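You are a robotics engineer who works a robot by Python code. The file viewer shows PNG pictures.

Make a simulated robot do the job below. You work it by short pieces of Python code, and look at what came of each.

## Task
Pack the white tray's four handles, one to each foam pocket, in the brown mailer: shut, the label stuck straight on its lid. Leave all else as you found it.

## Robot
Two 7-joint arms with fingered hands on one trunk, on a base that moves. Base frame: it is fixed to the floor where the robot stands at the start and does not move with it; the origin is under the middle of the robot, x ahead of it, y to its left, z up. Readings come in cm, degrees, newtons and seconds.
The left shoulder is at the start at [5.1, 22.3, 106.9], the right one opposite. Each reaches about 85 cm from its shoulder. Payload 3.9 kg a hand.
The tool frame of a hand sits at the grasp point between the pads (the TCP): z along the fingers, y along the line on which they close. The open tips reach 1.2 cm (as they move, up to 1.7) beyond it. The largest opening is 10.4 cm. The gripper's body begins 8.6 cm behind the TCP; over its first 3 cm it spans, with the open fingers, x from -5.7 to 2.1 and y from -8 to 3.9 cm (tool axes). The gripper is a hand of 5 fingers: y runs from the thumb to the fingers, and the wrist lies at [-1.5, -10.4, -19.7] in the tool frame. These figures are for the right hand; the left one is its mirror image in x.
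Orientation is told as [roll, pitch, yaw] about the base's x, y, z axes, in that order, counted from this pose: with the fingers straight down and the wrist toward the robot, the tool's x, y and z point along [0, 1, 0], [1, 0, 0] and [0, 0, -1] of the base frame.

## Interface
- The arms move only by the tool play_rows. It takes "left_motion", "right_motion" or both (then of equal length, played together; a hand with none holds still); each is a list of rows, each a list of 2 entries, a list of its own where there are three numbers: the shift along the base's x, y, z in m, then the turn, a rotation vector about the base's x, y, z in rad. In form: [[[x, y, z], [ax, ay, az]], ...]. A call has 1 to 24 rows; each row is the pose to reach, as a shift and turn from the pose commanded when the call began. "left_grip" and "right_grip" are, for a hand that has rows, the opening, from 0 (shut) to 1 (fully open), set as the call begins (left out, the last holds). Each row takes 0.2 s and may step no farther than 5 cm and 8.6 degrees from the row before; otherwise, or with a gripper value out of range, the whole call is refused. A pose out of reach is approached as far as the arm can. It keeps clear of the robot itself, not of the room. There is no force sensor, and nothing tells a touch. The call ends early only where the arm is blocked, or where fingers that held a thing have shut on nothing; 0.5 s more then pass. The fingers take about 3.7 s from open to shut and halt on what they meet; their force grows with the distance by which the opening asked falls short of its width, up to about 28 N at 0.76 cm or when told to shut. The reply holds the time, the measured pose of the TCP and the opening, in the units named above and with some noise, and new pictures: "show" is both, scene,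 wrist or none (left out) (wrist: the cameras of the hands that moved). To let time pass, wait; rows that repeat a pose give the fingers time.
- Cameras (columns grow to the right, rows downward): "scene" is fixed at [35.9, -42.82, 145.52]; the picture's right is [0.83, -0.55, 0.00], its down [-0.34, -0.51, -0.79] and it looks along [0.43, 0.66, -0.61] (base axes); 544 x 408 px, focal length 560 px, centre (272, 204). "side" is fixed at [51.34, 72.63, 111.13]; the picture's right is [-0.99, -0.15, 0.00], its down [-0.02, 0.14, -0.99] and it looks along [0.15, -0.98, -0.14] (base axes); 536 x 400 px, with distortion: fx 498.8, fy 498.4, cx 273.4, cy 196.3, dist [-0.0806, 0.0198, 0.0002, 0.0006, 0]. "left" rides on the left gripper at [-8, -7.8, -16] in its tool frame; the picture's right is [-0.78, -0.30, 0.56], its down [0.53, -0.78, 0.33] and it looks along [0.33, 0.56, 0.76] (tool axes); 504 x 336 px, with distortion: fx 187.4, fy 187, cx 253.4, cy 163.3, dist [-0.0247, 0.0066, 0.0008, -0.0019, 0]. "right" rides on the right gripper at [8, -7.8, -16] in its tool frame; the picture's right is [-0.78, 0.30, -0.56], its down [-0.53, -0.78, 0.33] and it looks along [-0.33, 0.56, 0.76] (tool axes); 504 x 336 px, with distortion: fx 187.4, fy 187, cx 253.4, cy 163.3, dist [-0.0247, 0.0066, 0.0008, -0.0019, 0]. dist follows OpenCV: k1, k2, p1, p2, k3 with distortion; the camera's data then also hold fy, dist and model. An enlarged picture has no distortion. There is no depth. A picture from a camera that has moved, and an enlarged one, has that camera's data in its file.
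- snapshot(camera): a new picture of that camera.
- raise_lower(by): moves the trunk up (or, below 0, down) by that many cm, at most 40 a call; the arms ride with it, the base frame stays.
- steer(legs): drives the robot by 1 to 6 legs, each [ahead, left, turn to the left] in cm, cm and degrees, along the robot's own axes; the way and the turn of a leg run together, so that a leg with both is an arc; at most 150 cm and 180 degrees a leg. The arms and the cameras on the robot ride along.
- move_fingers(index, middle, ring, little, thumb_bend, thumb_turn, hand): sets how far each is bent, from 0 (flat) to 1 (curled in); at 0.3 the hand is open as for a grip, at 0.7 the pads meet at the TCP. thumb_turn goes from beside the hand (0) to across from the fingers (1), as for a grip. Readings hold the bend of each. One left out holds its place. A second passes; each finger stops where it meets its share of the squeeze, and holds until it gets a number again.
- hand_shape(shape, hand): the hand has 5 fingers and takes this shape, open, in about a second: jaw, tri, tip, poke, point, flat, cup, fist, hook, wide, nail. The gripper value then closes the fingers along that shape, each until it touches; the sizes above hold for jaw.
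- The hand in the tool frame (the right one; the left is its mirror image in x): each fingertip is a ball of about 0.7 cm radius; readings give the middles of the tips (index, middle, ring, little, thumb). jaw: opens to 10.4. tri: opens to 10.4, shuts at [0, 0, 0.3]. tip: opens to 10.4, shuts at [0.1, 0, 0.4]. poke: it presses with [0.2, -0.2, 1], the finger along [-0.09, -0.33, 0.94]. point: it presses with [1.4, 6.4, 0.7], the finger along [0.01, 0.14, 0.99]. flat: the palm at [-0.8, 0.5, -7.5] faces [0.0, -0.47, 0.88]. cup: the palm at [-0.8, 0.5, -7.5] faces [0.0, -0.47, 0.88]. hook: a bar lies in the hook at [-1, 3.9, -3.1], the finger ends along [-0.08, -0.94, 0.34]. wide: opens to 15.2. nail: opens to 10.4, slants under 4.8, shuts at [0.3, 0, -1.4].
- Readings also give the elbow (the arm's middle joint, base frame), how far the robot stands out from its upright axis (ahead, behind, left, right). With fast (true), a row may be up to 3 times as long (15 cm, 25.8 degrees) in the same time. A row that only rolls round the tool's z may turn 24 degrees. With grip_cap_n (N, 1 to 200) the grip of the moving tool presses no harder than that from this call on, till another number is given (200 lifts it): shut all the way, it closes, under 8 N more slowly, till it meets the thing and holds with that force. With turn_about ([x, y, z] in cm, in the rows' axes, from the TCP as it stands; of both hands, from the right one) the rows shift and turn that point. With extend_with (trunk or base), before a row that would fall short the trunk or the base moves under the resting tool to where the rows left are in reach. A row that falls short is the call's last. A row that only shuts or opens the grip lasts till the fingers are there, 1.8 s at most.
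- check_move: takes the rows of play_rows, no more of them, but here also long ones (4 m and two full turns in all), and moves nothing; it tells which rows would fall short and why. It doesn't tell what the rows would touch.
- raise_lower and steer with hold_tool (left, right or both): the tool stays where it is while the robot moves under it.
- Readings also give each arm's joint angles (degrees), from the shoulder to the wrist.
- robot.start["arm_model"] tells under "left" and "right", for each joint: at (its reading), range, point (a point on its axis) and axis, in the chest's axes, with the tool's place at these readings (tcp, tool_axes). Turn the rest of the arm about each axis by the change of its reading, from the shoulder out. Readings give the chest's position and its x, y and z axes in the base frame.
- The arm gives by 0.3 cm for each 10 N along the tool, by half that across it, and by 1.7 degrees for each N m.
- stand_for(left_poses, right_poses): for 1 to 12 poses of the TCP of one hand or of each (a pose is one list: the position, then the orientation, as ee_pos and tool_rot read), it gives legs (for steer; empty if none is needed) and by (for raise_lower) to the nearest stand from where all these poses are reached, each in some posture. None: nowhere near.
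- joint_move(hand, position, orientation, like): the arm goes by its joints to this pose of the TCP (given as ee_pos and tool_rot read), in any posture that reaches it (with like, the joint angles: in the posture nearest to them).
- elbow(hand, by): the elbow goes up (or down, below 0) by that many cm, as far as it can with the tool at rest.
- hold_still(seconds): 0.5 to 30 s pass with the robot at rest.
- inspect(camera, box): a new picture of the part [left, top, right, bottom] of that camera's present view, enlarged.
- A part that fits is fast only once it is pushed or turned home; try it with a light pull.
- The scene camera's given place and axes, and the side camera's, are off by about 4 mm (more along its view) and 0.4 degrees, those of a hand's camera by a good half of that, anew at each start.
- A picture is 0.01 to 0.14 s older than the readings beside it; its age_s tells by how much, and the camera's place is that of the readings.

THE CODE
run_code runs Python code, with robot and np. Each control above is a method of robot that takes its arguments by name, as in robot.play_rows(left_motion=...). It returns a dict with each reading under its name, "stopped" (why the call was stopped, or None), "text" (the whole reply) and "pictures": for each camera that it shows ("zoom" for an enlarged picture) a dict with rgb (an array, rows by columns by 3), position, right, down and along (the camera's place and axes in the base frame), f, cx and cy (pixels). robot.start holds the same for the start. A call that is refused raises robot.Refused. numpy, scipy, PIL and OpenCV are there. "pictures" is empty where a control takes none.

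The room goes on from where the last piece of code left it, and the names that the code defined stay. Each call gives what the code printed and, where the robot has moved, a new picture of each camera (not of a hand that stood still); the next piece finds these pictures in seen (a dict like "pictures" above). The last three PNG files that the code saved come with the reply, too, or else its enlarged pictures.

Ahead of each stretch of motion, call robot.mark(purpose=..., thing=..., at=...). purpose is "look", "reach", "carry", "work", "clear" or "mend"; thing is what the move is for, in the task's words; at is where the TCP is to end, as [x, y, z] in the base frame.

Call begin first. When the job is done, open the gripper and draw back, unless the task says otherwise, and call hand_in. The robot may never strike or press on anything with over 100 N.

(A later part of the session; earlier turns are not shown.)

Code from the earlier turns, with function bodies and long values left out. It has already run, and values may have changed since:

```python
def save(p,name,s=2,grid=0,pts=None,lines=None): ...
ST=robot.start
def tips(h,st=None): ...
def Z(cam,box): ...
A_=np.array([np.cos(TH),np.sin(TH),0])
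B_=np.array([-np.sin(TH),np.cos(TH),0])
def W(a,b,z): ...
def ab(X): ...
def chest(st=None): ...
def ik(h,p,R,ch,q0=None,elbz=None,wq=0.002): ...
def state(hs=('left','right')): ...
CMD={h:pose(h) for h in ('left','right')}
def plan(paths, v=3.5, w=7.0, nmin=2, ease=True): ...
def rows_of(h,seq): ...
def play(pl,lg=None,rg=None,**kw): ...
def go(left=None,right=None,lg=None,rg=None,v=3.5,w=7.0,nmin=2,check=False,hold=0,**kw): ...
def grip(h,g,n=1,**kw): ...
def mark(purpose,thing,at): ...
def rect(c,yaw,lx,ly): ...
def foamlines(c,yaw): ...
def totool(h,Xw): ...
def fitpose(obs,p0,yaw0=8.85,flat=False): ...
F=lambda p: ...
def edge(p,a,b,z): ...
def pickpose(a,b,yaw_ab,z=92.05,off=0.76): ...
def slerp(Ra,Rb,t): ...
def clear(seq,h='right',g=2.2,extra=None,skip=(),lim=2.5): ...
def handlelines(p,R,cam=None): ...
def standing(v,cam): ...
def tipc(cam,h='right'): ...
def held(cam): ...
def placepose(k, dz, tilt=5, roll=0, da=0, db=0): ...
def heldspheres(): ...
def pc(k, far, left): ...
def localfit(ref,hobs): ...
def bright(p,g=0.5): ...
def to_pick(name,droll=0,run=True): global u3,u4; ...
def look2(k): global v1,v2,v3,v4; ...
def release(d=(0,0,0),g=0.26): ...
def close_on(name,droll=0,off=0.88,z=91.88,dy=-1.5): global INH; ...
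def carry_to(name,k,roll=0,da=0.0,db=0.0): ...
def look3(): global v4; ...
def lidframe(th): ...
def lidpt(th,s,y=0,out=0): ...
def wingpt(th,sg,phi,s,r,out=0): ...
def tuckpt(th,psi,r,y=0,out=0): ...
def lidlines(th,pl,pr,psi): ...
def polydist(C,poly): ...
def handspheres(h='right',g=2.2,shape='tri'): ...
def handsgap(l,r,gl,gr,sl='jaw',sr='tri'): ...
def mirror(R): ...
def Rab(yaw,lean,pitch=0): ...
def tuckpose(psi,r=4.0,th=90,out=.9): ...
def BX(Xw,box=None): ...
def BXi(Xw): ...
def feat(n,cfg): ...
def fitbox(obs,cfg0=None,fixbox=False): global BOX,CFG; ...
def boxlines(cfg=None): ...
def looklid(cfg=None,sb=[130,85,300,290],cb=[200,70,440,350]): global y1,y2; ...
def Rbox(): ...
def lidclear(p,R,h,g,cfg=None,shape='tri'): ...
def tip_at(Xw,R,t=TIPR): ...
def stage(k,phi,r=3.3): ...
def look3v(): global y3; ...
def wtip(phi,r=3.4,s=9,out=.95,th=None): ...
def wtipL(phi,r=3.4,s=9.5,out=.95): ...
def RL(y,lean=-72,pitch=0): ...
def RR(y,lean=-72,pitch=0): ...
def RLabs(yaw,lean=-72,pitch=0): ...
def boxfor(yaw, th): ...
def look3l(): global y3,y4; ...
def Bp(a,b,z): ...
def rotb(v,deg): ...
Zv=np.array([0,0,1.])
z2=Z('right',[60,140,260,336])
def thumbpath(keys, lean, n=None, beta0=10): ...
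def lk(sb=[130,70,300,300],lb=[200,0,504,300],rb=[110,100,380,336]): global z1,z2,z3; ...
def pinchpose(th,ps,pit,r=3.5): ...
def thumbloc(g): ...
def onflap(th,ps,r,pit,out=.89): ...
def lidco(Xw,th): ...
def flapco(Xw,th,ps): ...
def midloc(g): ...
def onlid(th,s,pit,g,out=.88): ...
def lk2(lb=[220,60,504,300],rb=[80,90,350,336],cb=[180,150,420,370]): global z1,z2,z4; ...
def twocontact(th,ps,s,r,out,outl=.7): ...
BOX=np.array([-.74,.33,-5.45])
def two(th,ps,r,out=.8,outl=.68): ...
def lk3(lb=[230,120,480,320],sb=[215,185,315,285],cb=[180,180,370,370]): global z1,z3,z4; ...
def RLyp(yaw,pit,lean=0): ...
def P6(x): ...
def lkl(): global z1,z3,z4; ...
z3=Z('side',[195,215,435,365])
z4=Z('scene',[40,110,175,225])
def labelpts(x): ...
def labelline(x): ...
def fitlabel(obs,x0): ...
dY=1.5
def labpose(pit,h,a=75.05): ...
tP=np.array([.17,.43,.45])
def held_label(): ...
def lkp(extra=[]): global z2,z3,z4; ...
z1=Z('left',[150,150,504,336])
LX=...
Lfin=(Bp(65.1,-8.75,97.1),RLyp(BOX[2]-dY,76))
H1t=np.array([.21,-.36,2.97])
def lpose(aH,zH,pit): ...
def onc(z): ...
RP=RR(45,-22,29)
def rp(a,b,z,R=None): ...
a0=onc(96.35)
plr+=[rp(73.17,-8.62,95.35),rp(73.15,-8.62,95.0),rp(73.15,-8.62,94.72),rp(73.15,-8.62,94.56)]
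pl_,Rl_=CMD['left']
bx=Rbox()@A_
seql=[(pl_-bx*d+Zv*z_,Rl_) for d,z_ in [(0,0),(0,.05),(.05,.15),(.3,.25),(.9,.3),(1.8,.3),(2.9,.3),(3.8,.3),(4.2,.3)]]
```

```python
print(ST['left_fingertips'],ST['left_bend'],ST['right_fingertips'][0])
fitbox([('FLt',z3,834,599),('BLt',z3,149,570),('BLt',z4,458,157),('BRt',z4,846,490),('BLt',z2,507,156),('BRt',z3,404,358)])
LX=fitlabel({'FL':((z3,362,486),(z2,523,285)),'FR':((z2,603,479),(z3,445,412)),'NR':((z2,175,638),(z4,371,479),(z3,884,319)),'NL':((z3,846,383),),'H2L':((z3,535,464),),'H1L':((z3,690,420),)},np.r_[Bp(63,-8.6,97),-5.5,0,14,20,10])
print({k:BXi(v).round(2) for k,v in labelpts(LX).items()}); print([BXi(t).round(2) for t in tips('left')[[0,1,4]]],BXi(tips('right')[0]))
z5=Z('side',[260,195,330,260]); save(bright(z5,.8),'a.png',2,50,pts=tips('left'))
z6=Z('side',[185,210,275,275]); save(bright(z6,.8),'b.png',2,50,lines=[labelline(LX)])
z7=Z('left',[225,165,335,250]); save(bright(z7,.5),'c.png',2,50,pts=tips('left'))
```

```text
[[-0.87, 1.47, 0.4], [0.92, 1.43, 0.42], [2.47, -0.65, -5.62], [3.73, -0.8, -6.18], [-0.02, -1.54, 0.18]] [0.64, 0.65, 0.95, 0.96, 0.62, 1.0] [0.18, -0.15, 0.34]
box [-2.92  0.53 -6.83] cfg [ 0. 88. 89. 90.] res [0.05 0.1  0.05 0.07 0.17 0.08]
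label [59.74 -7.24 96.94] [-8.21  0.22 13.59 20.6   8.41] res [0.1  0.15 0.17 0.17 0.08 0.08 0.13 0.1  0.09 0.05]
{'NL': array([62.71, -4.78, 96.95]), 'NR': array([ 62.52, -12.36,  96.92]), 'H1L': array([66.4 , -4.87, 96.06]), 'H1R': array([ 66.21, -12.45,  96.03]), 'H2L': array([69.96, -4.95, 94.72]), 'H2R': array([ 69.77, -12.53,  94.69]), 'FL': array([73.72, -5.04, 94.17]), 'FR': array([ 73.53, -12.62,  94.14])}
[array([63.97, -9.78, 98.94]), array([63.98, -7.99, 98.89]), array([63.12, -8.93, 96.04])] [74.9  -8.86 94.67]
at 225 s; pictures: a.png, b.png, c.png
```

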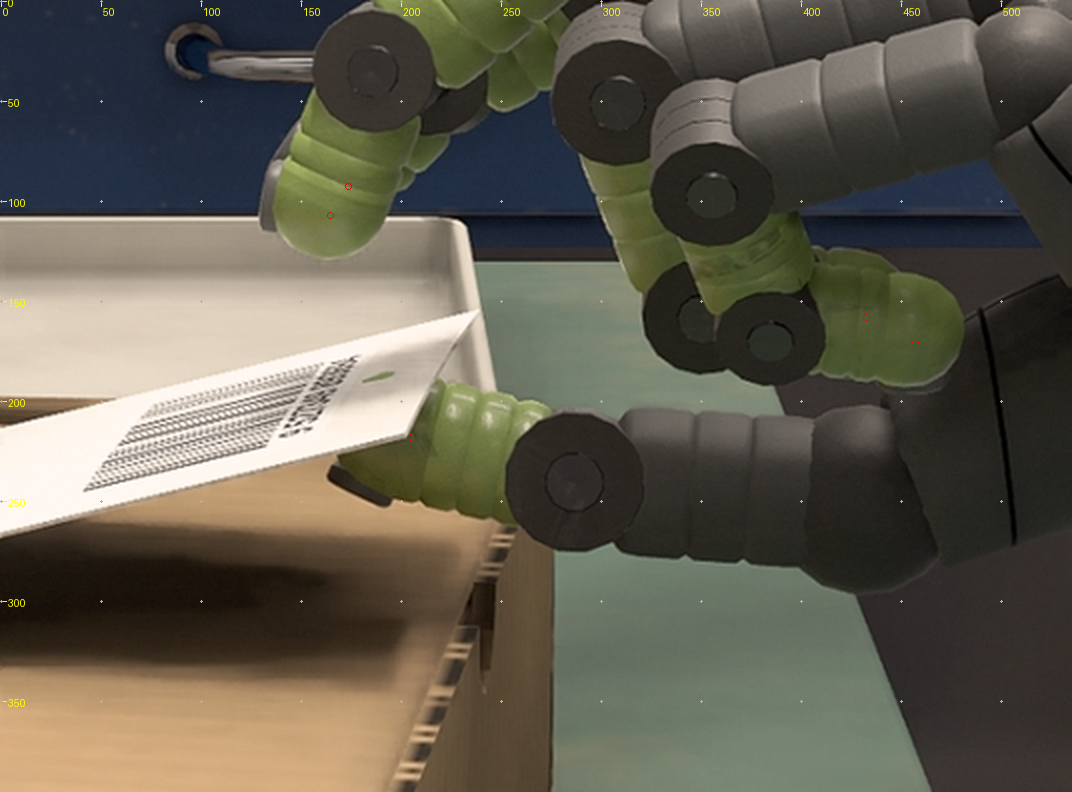

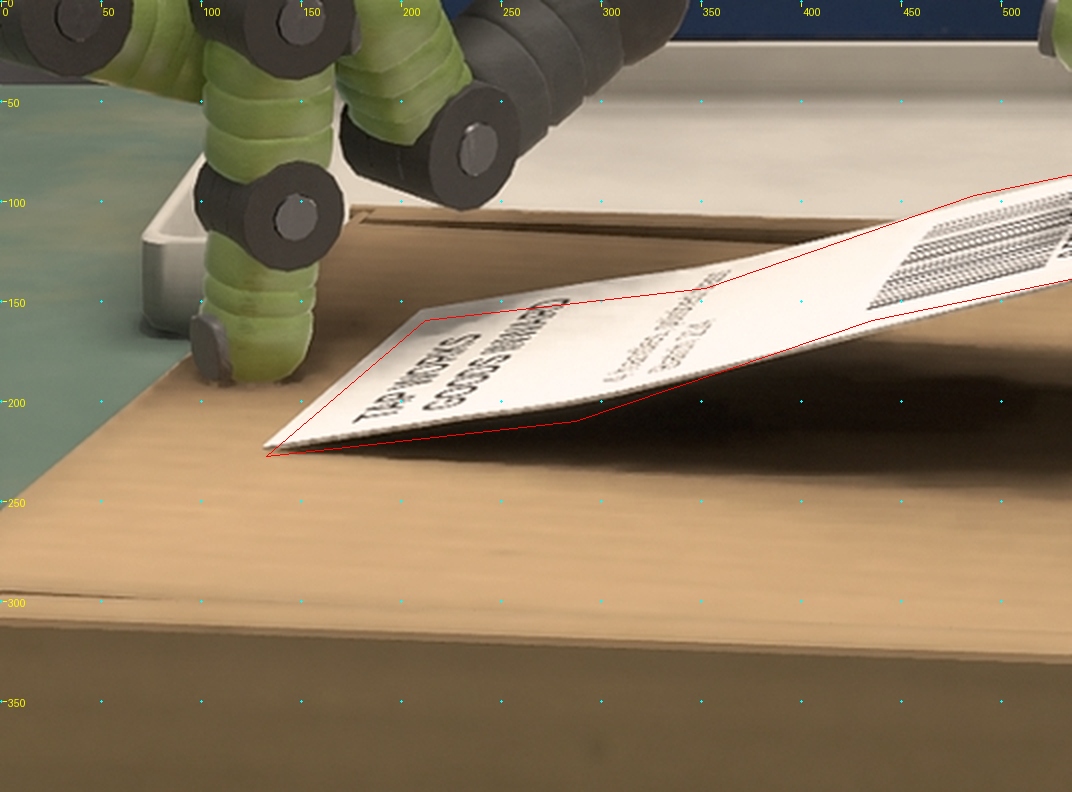

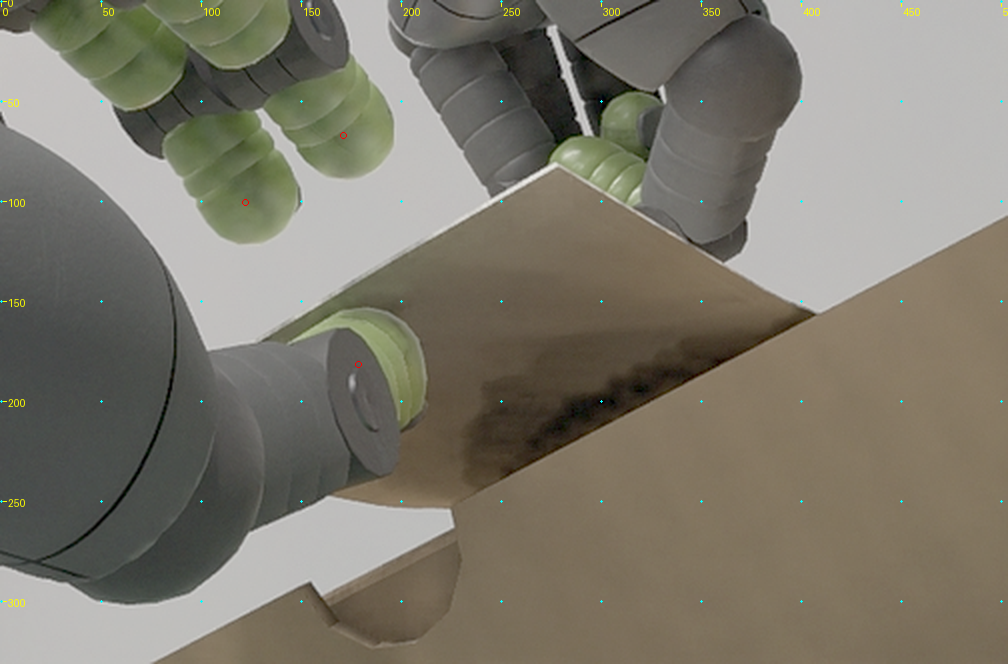

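```python
pl_,Rl_=CMD['left']; pr,Rr=CMD['right']; bx=Rbox()@A_; byv=Rbox()@B_
tgt=rp(73.2,-8.62,96.4)
seqr=[(pr+Zv*.4,Rr),(pr+Zv*1.1,Rr),(pr*.7+tgt[0]*.3+Zv*1.1,Rr),(pr*.3+tgt[0]*.7+Zv*.55,Rr),tgt,tgt,tgt]
seql=[(pl_+(bx*1.45-byv*.08)*f,Rl_) for f in (0,0,.12,.38,.68,.9,1)]
print([round(handsgap(l,r,1.8,0,'tri','tri'),1) for l,r in zip(seql,seqr)])
mark('mend','label',seql[-1][0])
play({'left':seql,'right':seqr}); state(); print([BXi(t).round(2) for t in tips('left')[[0,1,4]]],BXi(tips('right')[0]),ST['right_fingertips'][0])
lkp()
```

```text
[4.5, 5.1, 5.6, 4.8, 3.9, 3.6, 3.5]
left rows 7 err ab [-0.16 -0.1  -0.08] deg [-0.11  0.11  0.06] open 1.77
right rows 7 err ab [ 0.37 -0.05 -0.08] deg [ 0.17 -0.04 -0.04] open 0.02
left tcp [62.21, 1.68, 97.64] ab [61.73 -7.91 97.64] rot [-0.6, -77.9, 2.4] open 1.77 q [20.7, 3.7, -48.3, 92.9, -95.7, -50.4, 94.6] elbow ab [24.84 21.73 86.97]
right tcp [70.89, 1.82, 96.59] ab [70.33 -9.11 96.59] rot [0.7, -20.2, 52.1] open 0.02 q [83.3, 25.9, -86.1, 71.8, 93.7, -31.0, -12.7] elbow ab [ 34.07 -38.31 112.92]
t 227.3 base [7.3, 2.03, 0.1] chest [5.33, 2.1, 117.75] [0.9993, 0.0007, -0.0383]
[array([65.36, -9.87, 99.  ]), array([65.38, -8.08, 98.95]), array([64.48, -8.93, 95.8 ])] [73.17 -8.81 96.36] [0.36, 0.07, 0.27]
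at 227 s; pictures: scene, right, left, side, a.png, b.png, c.png
```

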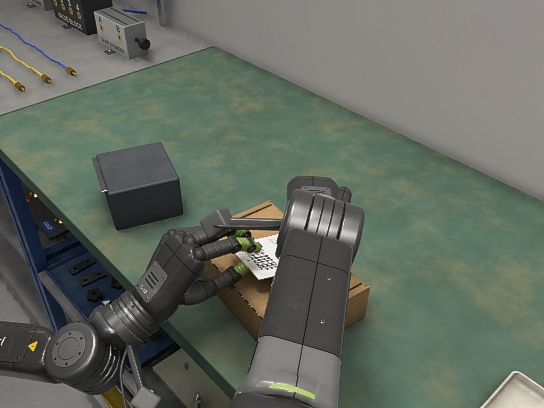

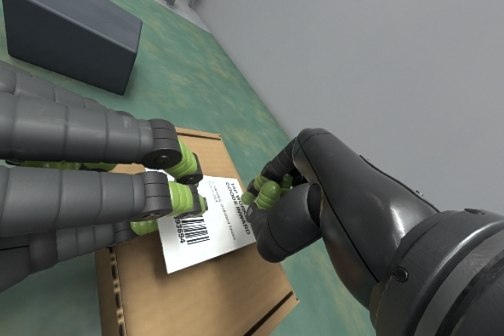

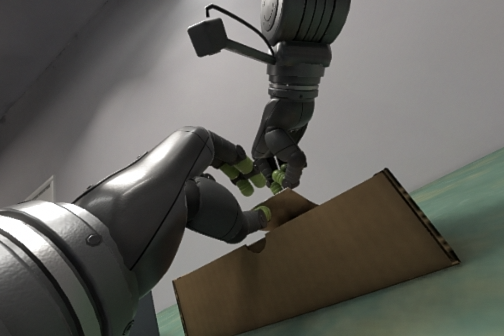

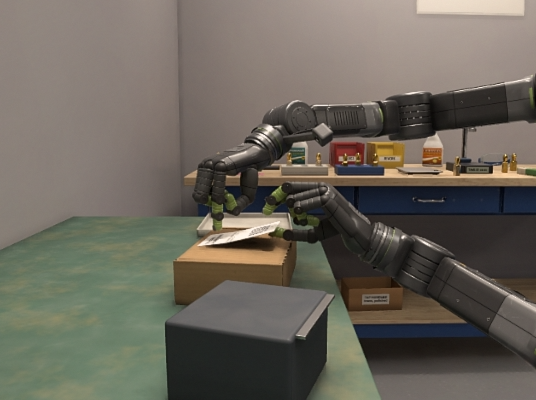

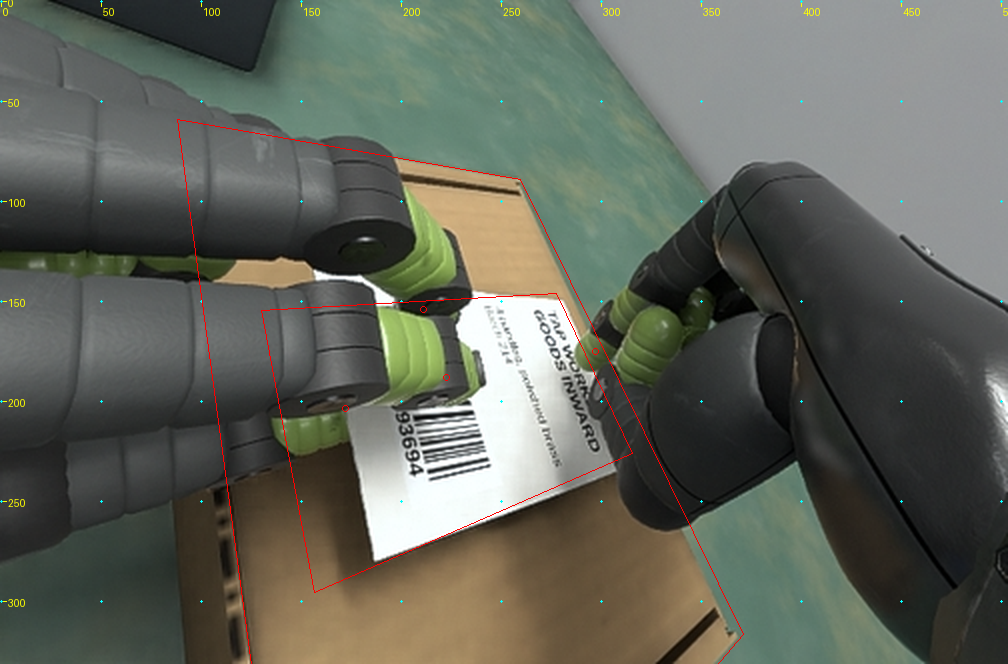

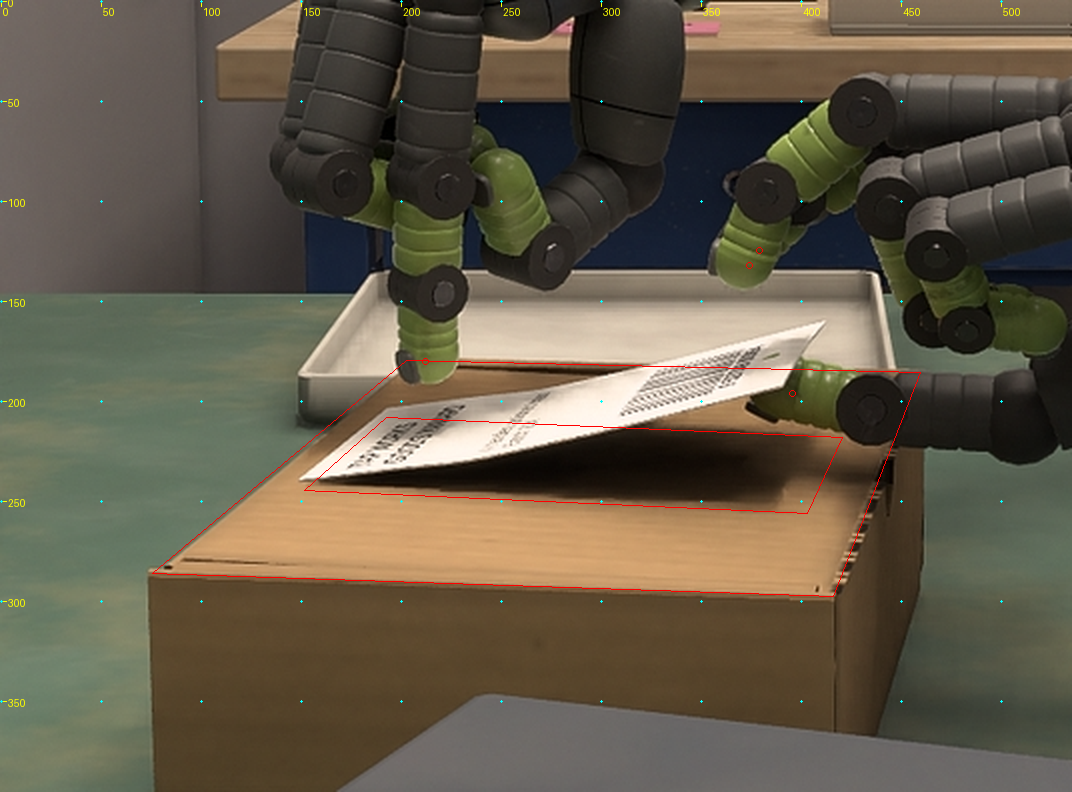

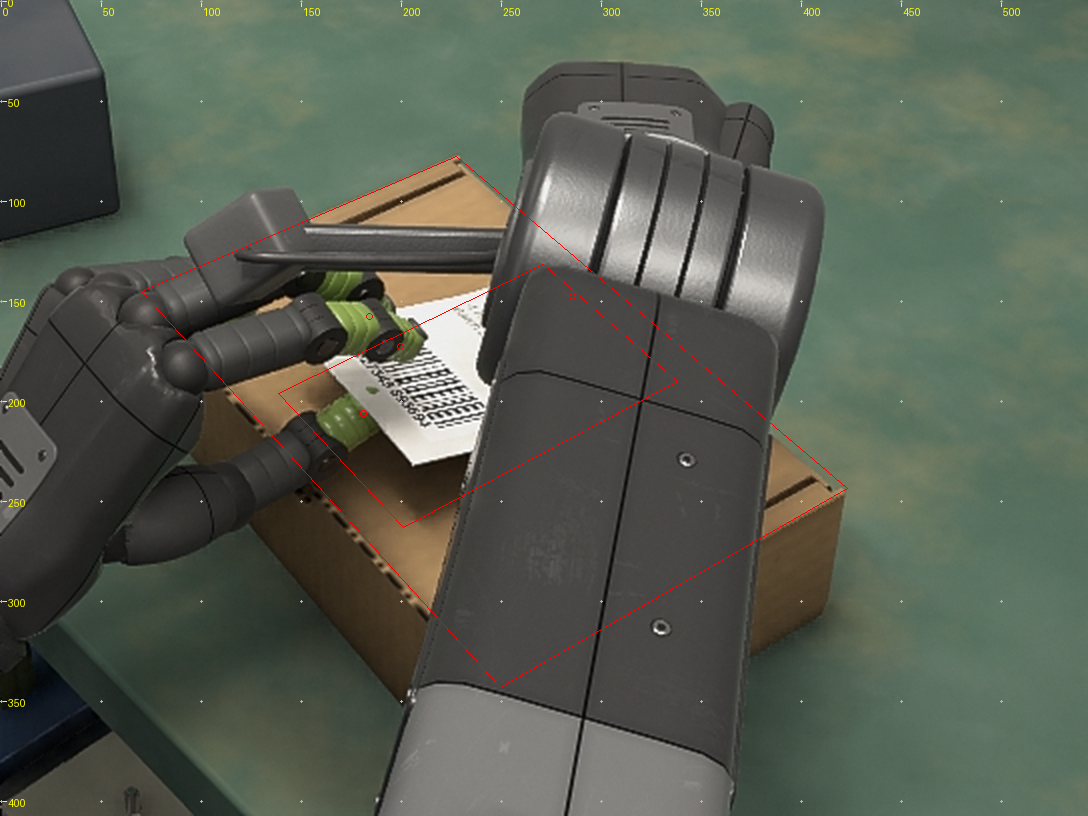

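```python
LX=fitlabel({'FL':((z3,299,481),(z2,560,298)),'FR':((z3,387,408),),'NR':((z2,373,562),(z4,414,465),(z3,826,320)),'NL':((z3,783,386),)},np.r_[Bp(64.2,-8.6,97),-7,0,16,18,8])
print({k:BXi(v).round(2) for k,v in labelpts(LX).items()},BOX)
z6=Z('side',[170,205,305,280]); save(z6,'b.png',2,50)
z7=Z('right',[140,120,310,290]); save(z7,'a.png',2,50)
```

```text
label [61.16 -7.62 96.79] [-7.66 -0.16 15.3  17.79  5.39] res [0.08 0.14 0.06 0.13 0.07 0.09 0.11]
{'NL': array([64.12, -4.98, 96.78]), 'NR': array([ 64.02, -12.56,  96.8 ]), 'H1L': array([67.79, -5.03, 95.77]), 'H1R': array([ 67.68, -12.61,  95.79]), 'H2L': array([71.4 , -5.09, 94.61]), 'H2R': array([ 71.3 , -12.67,  94.63]), 'FL': array([75.19, -5.14, 94.26]), 'FR': array([ 75.08, -12.72,  94.28])} [-2.92  0.53 -6.83]
at 227 s; pictures: b.png, a.png
```

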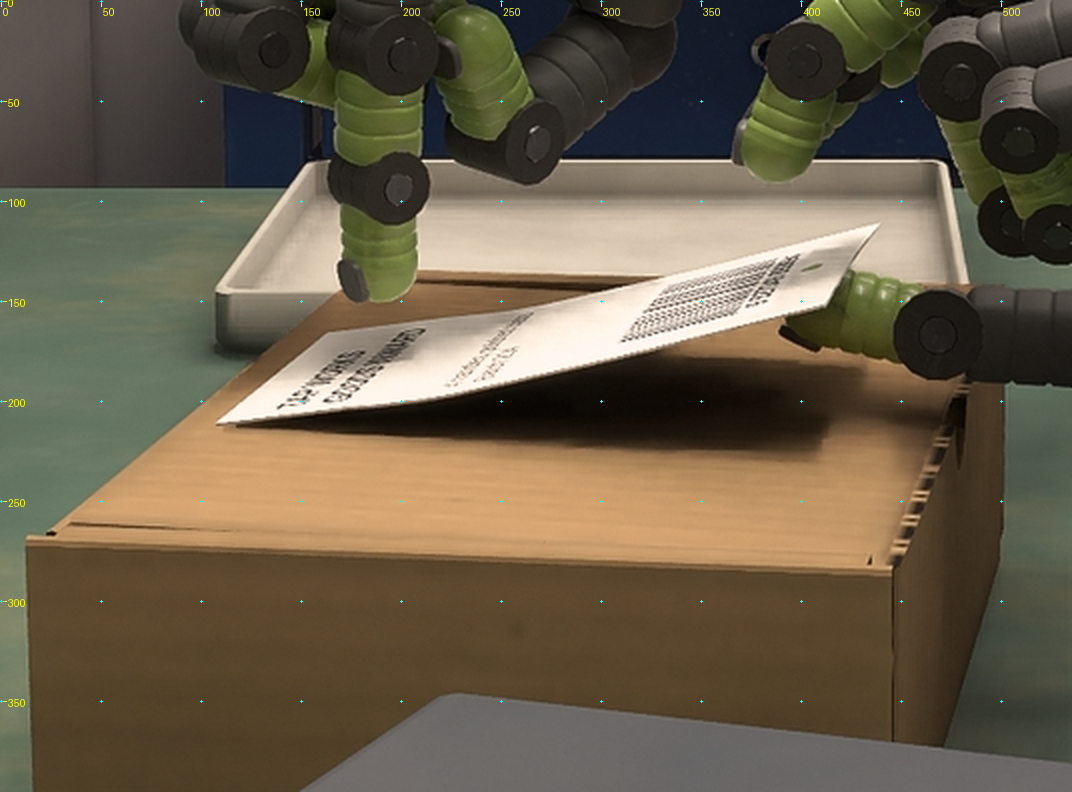

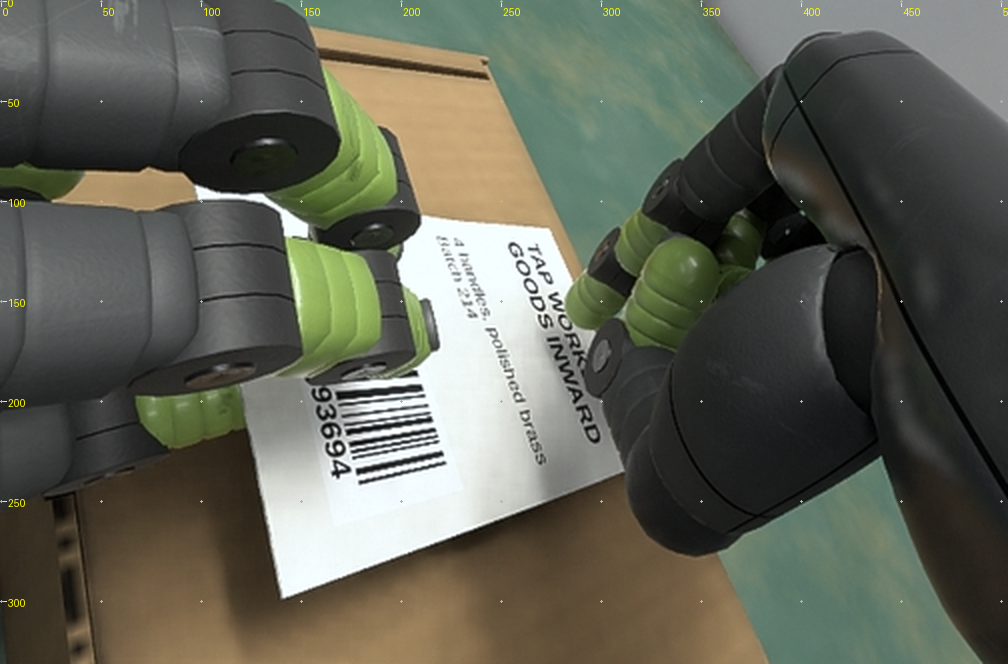

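```python
pl_,Rl_=CMD['left']
seqr=[rp(73.2,-8.62,z_) for z_ in (96.0,95.4,94.95,94.65,94.48,94.46)]; seqr+=[seqr[-1]]*4
seql=[(pl_-bx*d-Zv*z_,Rl_) for d,z_ in [(0,0)]*6+[(.15,.03),(.45,.08),(.8,.12),(1.0,.15)]]
mark('work','label',seqr[-1][0])
play({'left':seql,'right':seqr}); state(); print([BXi(t).round(2) for t in tips('left')[[0,1,4]]],BXi(tips('right')[0]),ST['right_fingertips'][0])
lkp()
```

```text
left rows 10 err ab [ 0.12 -0.06 -0.02] deg [-0.09  0.11  0.16] open 1.67
right rows 10 err ab [ 0.02 -0.18  0.28] deg [ 0.52 -0.13  0.13] open 0.02
left tcp [61.48, 1.73, 97.55] ab [61.01 -7.75 97.55] rot [-0.5, -77.9, 2.4] open 1.67 q [19.6, 4.0, -48.7, 94.1, -96.2, -50.9, 94.4] elbow ab [24.24 21.81 86.74]
right tcp [70.57, 1.63, 95.01] ab [69.98 -9.25 95.01] rot [0.9, -20.5, 52.2] open 0.02 q [81.4, 25.7, -86.0, 71.4, 93.3, -29.7, -13.6] elbow ab [ 33.8  -38.19 112.1 ]
t 229.8 base [7.31, 2.03, 0.1] chest [5.33, 2.08, 117.75] [0.9993, 0.0007, -0.0383]
[array([64.64, -9.79, 98.91]), array([64.65, -8.  , 98.86]), array([63.85, -8.95, 95.37])] [72.94 -9.15 94.74] [0.18, 0.0, 0.29]
at 230 s; pictures: scene, right, left, side, a.png, b.png, c.png
```

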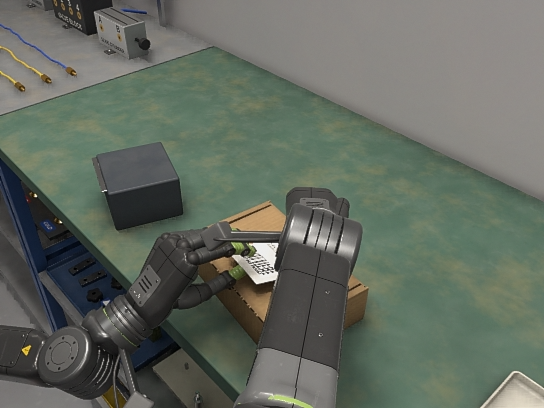

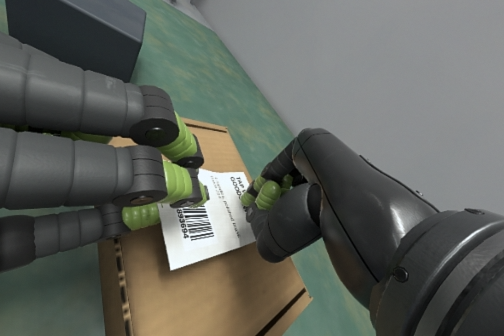

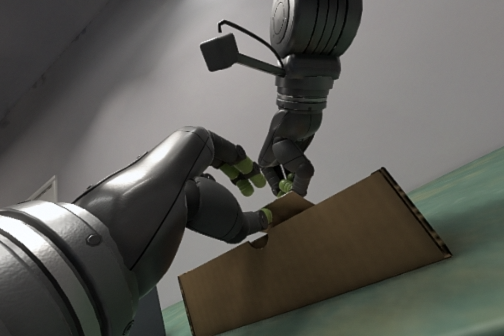

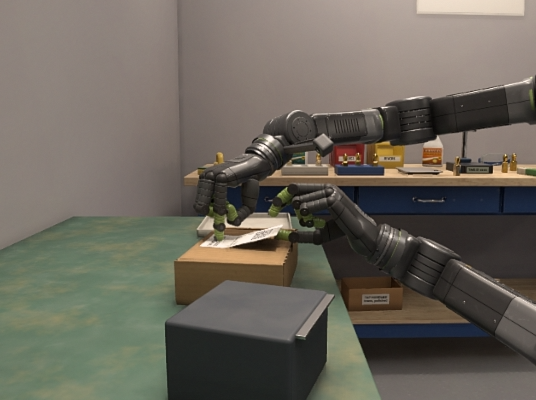

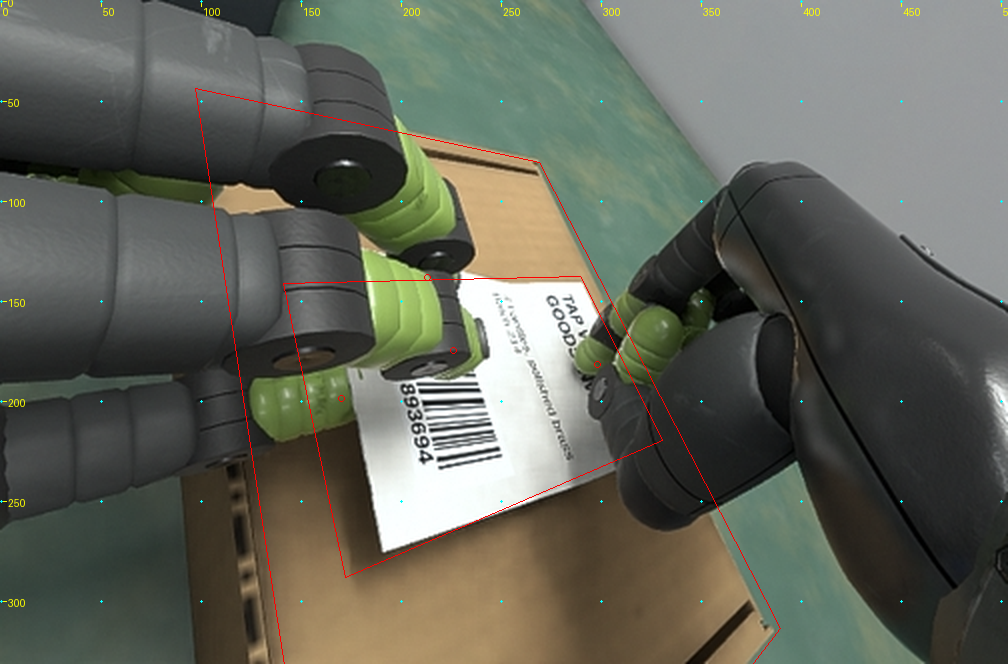

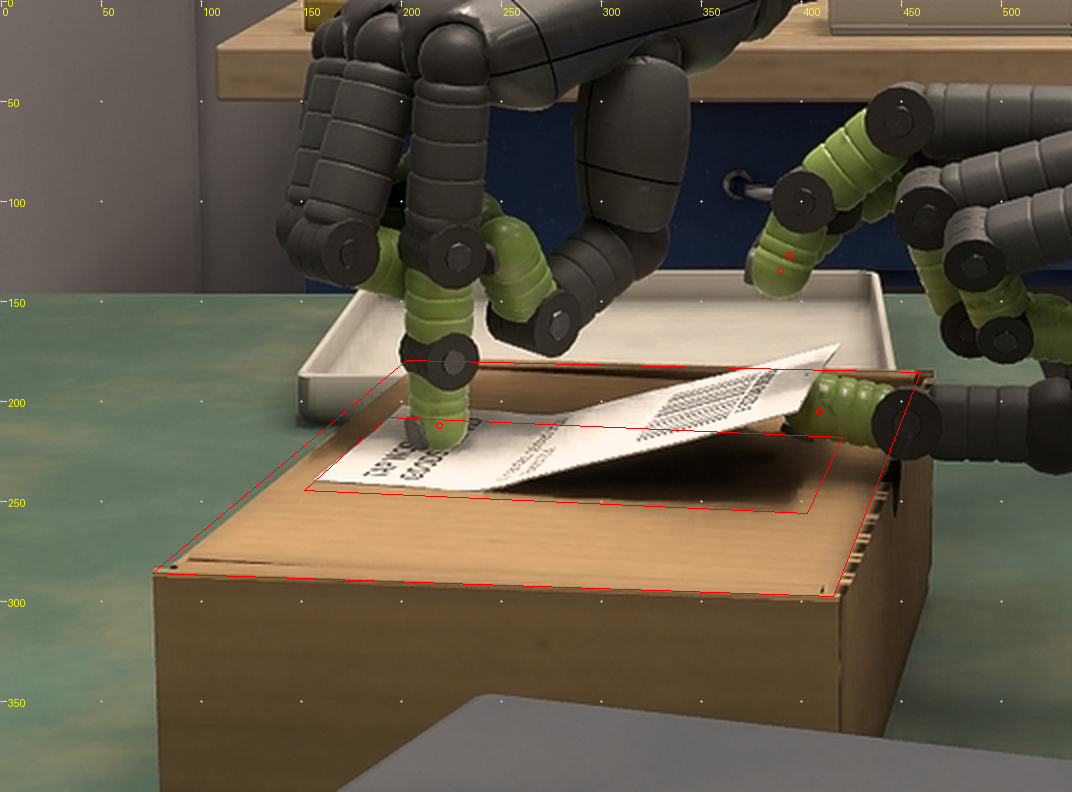

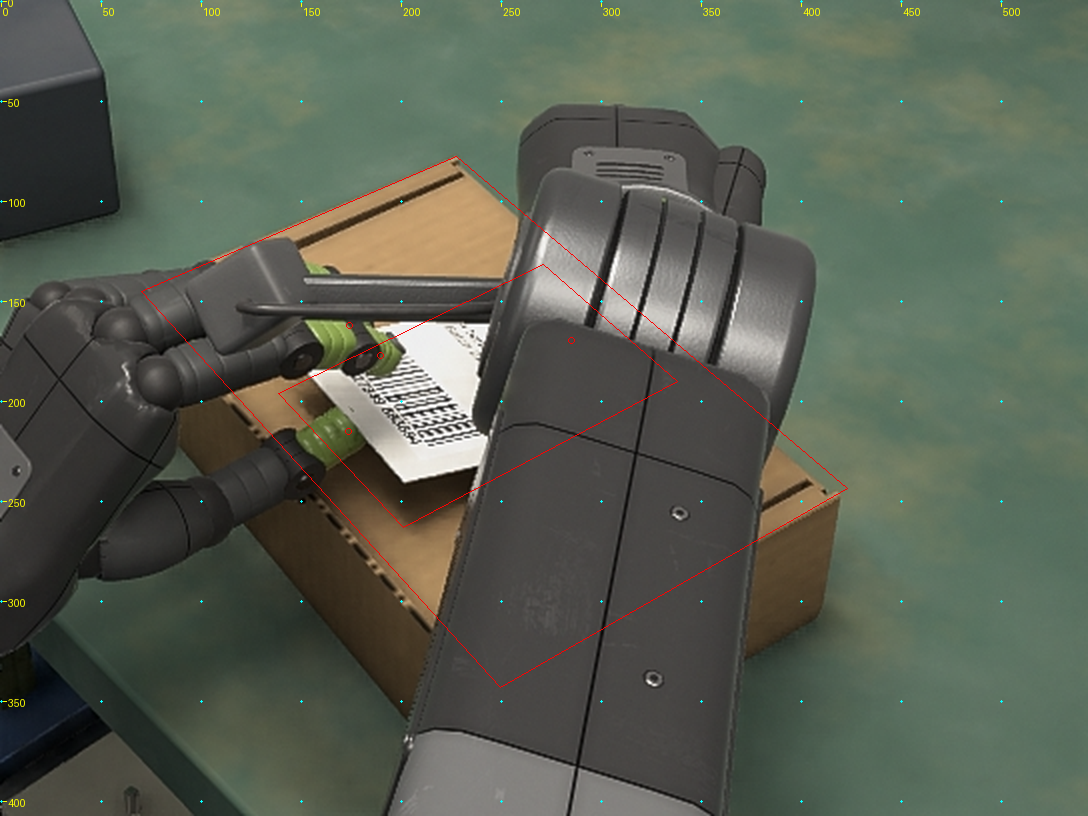

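```python
print(ST['left_fingertips'],ST['left_bend'])
pl_,Rl_=CMD['left']
seql=[(pl_-bx*d+Zv*z_,Rl_) for d,z_ in [(.2,.03),(.5,.08),(.7,.12)]]
mark('clear','label',seql[-1][0])
play({'left':seql,'right':[CMD['right']]*3}); state(); print([BXi(t).round(2) for t in tips('left')[[0,1,4]]],BXi(tips('right')[0]),ST['right_fingertips'][0],ST['left_fingertips'])
lkp()
z5=Z('side',[245,205,315,270]); save(bright(z5,.8),'c.png',2,50,pts=tips('left'))
```

```text
[[-0.87, 1.47, 0.4], [0.92, 1.43, 0.42], [2.47, -0.65, -5.62], [3.73, -0.8, -6.18], [-0.03, -2.15, 0.37]] [0.64, 0.65, 0.95, 0.96, 0.62, 1.0]
left rows 3 err ab [-0.14 -0.11 -0.09] deg [-0.07  0.11  0.26] open 1.71
right rows 3 err ab [-0.02 -0.22  0.28] deg [ 0.38 -0.13  0.09] open 0.02
left tcp [60.53, 1.61, 97.6] ab [60.06 -7.72 97.6 ] rot [-0.4, -77.9, 2.4] open 1.71 q [18.5, 4.2, -49.0, 95.7, -96.1, -51.0, 93.2] elbow ab [23.52 22.04 86.75]
right tcp [70.54, 1.59, 95.01] ab [69.94 -9.28 95.01] rot [0.8, -20.4, 52.2] open 0.02 q [81.4, 25.6, -85.9, 71.1, 93.5, -29.9, -13.9] elbow ab [ 33.61 -38.11 112.2 ]
t 231.2 base [7.29, 2.03, 0.1] chest [5.29, 1.98, 117.79] [0.9993, 0.0007, -0.0373]
[array([63.68, -9.88, 98.95]), array([63.69, -8.09, 98.91]), array([62.95, -8.99, 95.95])] [73.04 -9.12 94.77] [0.12, 0.13, 0.31] [[-0.87, 1.47, 0.4], [0.92, 1.43, 0.42], [2.47, -0.65, -5.62], [3.73, -0.8, -6.18], [0.02, -1.62, 0.31]]
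at 231 s; pictures: scene, left, side, a.png, b.png, c.png
```

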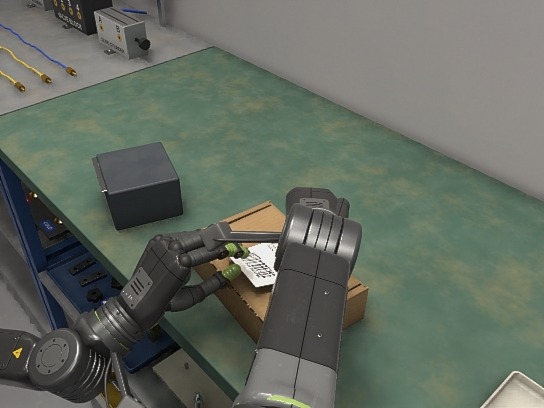

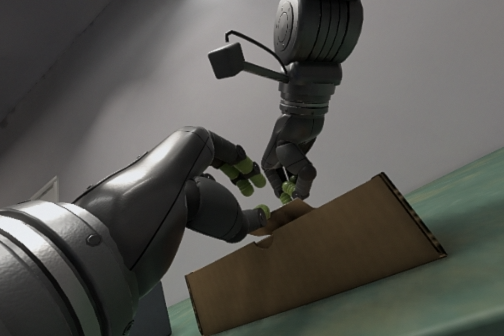

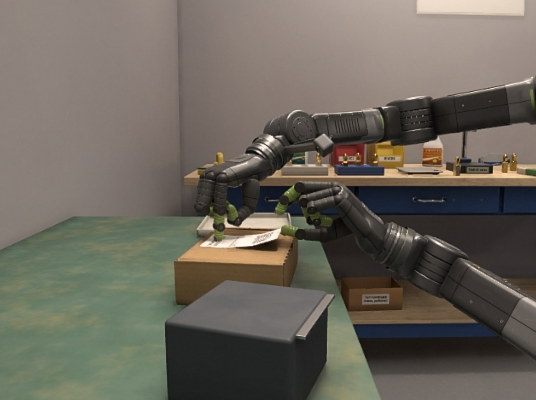

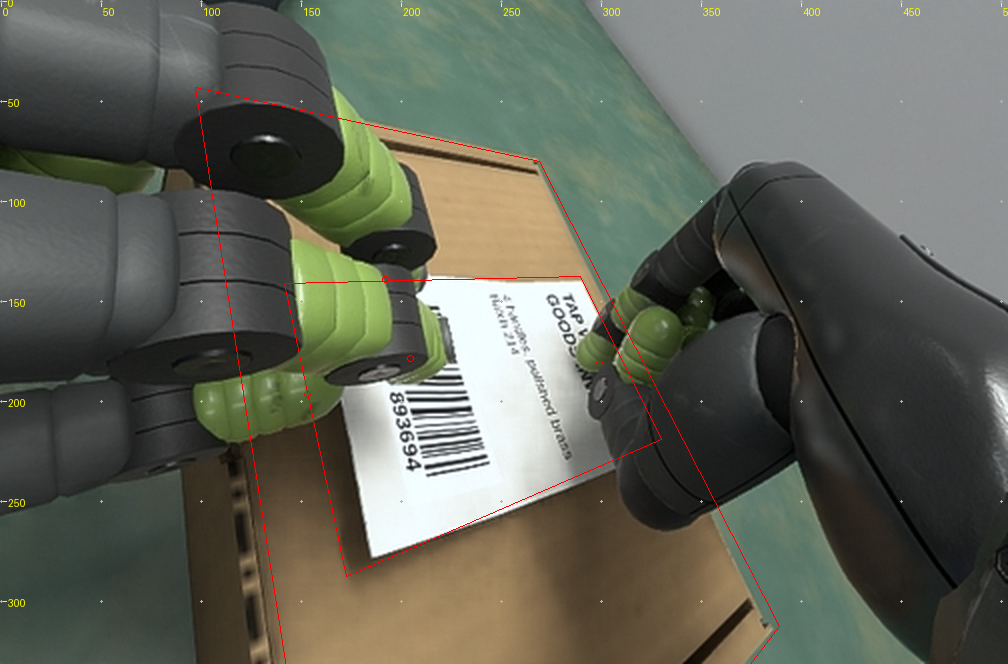

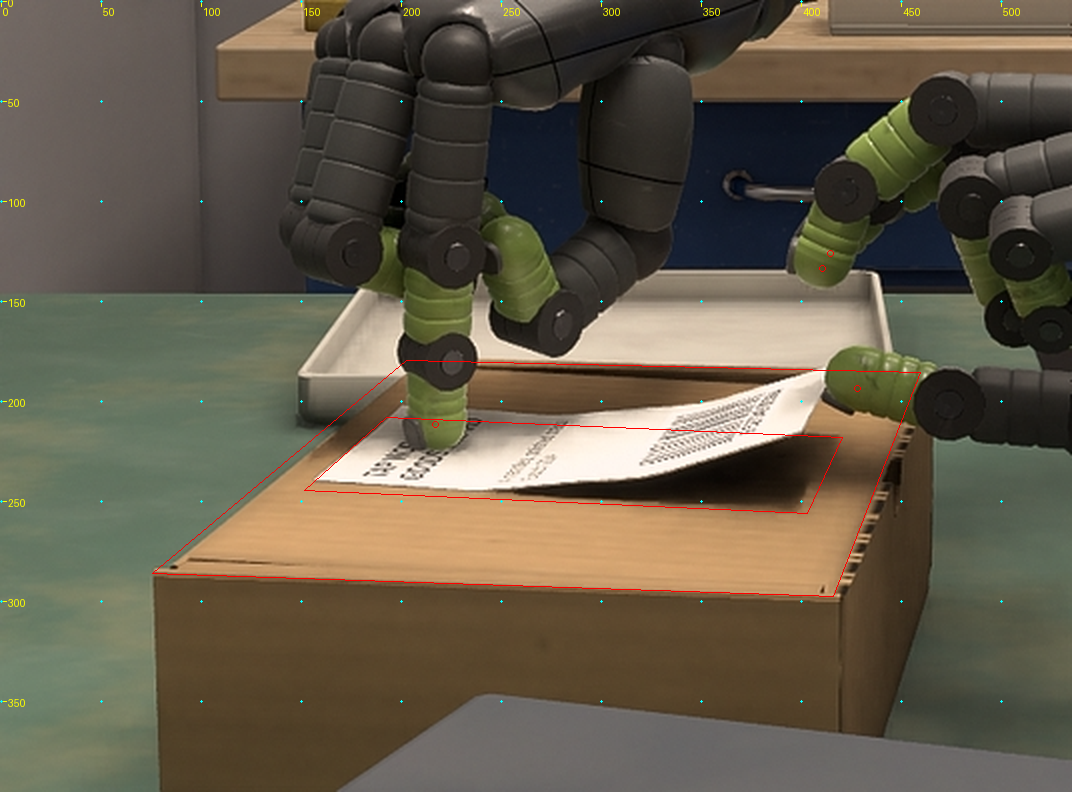

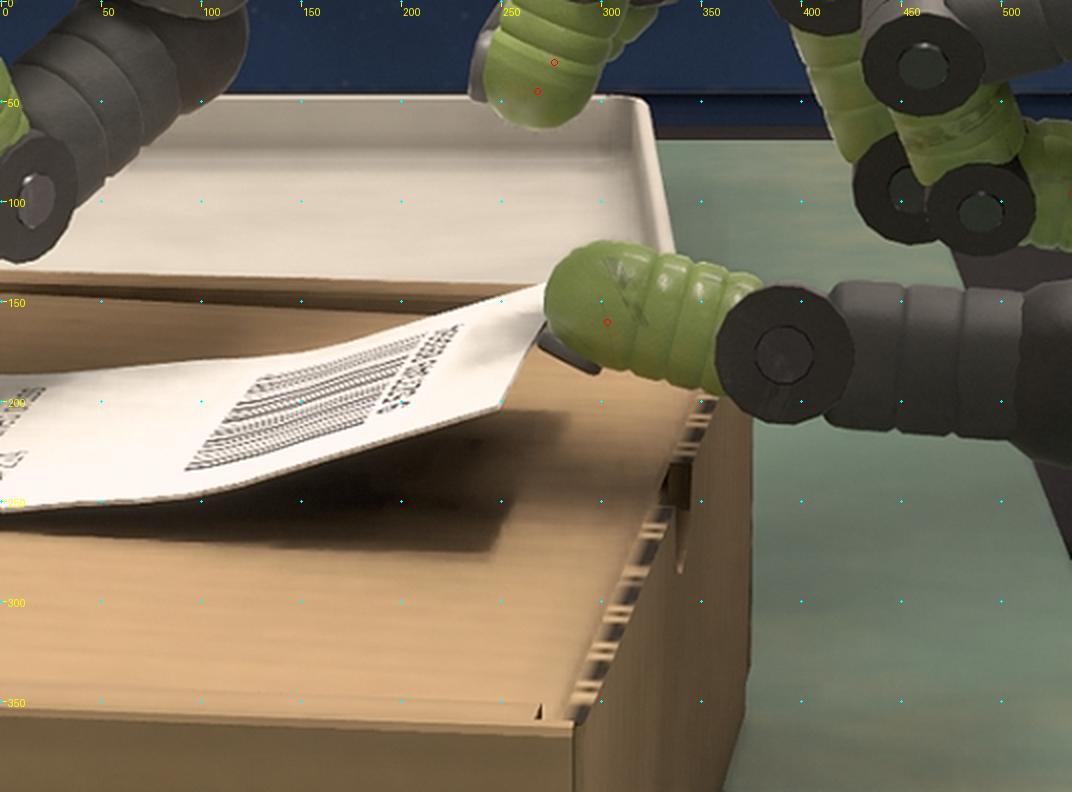

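```python
pl_,Rl_=CMD['left']
LE=(W(51,6,103),RLyp(-10,62))
wl=[(pl_-bx*1.5,Rl_),(pl_-bx*4.5+byv*2.5+Zv*.8,slerp(Rl_,LE[1],.2)),LE]
pl=go(left=wl,right=[CMD['right']]*3,v=2.2,w=5,check=True)
print([round(handsgap(l,r,1.8,0,'tri','tri'),1) for l,r in zip(pl['left'],pl['right'])])
mark('clear','label',LE[0])
play(pl); state()
lkp()
```

```text
10 rows; every row is in reach
left fingertips at the last pose, as now bent (base frame): [[50.5, 12.7, 104.1], [50.5, 14.5, 104.0], [44.3, 16.2, 104.9], [43.7, 17.5, 105.1], [49.0, 13.7, 101.4]]
right fingertips at the last pose, as now bent (base frame): [[70.6, 2.0, 94.4], [70.2, -0.4, 98.9], [71.1, -1.8, 99.6], [71.9, -3.0, 100.1], [69.1, 0.7, 98.4]]
[4.1, 4.5, 5.4, 6.7, 8.1, 9.6, 11.1, 12.8, 14.0, 14.6]
left rows 10 err ab [0.02 0.04 0.19] deg [ 0.06 -0.21 -0.07] open 1.7
right rows 10 err ab [0.11 0.07 0.24] deg [0.24 0.16 0.03] open 0.02
left tcp [49.48, 13.82, 103.19] ab [ 51.02   6.04 103.19] rot [0.2, -62.2, -1.4] open 1.7 q [4.4, 24.1, -39.5, 141.7, -51.9, -56.3, 53.6] elbow ab [17.38 34.19 87.58]
right tcp [70.62, 1.89, 94.97] ab [70.07 -9.   94.97] rot [0.9, -20.1, 52.1] open 0.02 q [81.4, 25.5, -85.9, 71.0, 93.5, -29.9, -13.8] elbow ab [ 33.61 -38.11 112.2 ]
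t 233.7 base [7.3, 2.03, 0.1] chest [5.27, 2.26, 117.76] [0.9993, 0.0007, -0.0371]
at 234 s; pictures: scene, left, side, a.png, b.png, c.png
```

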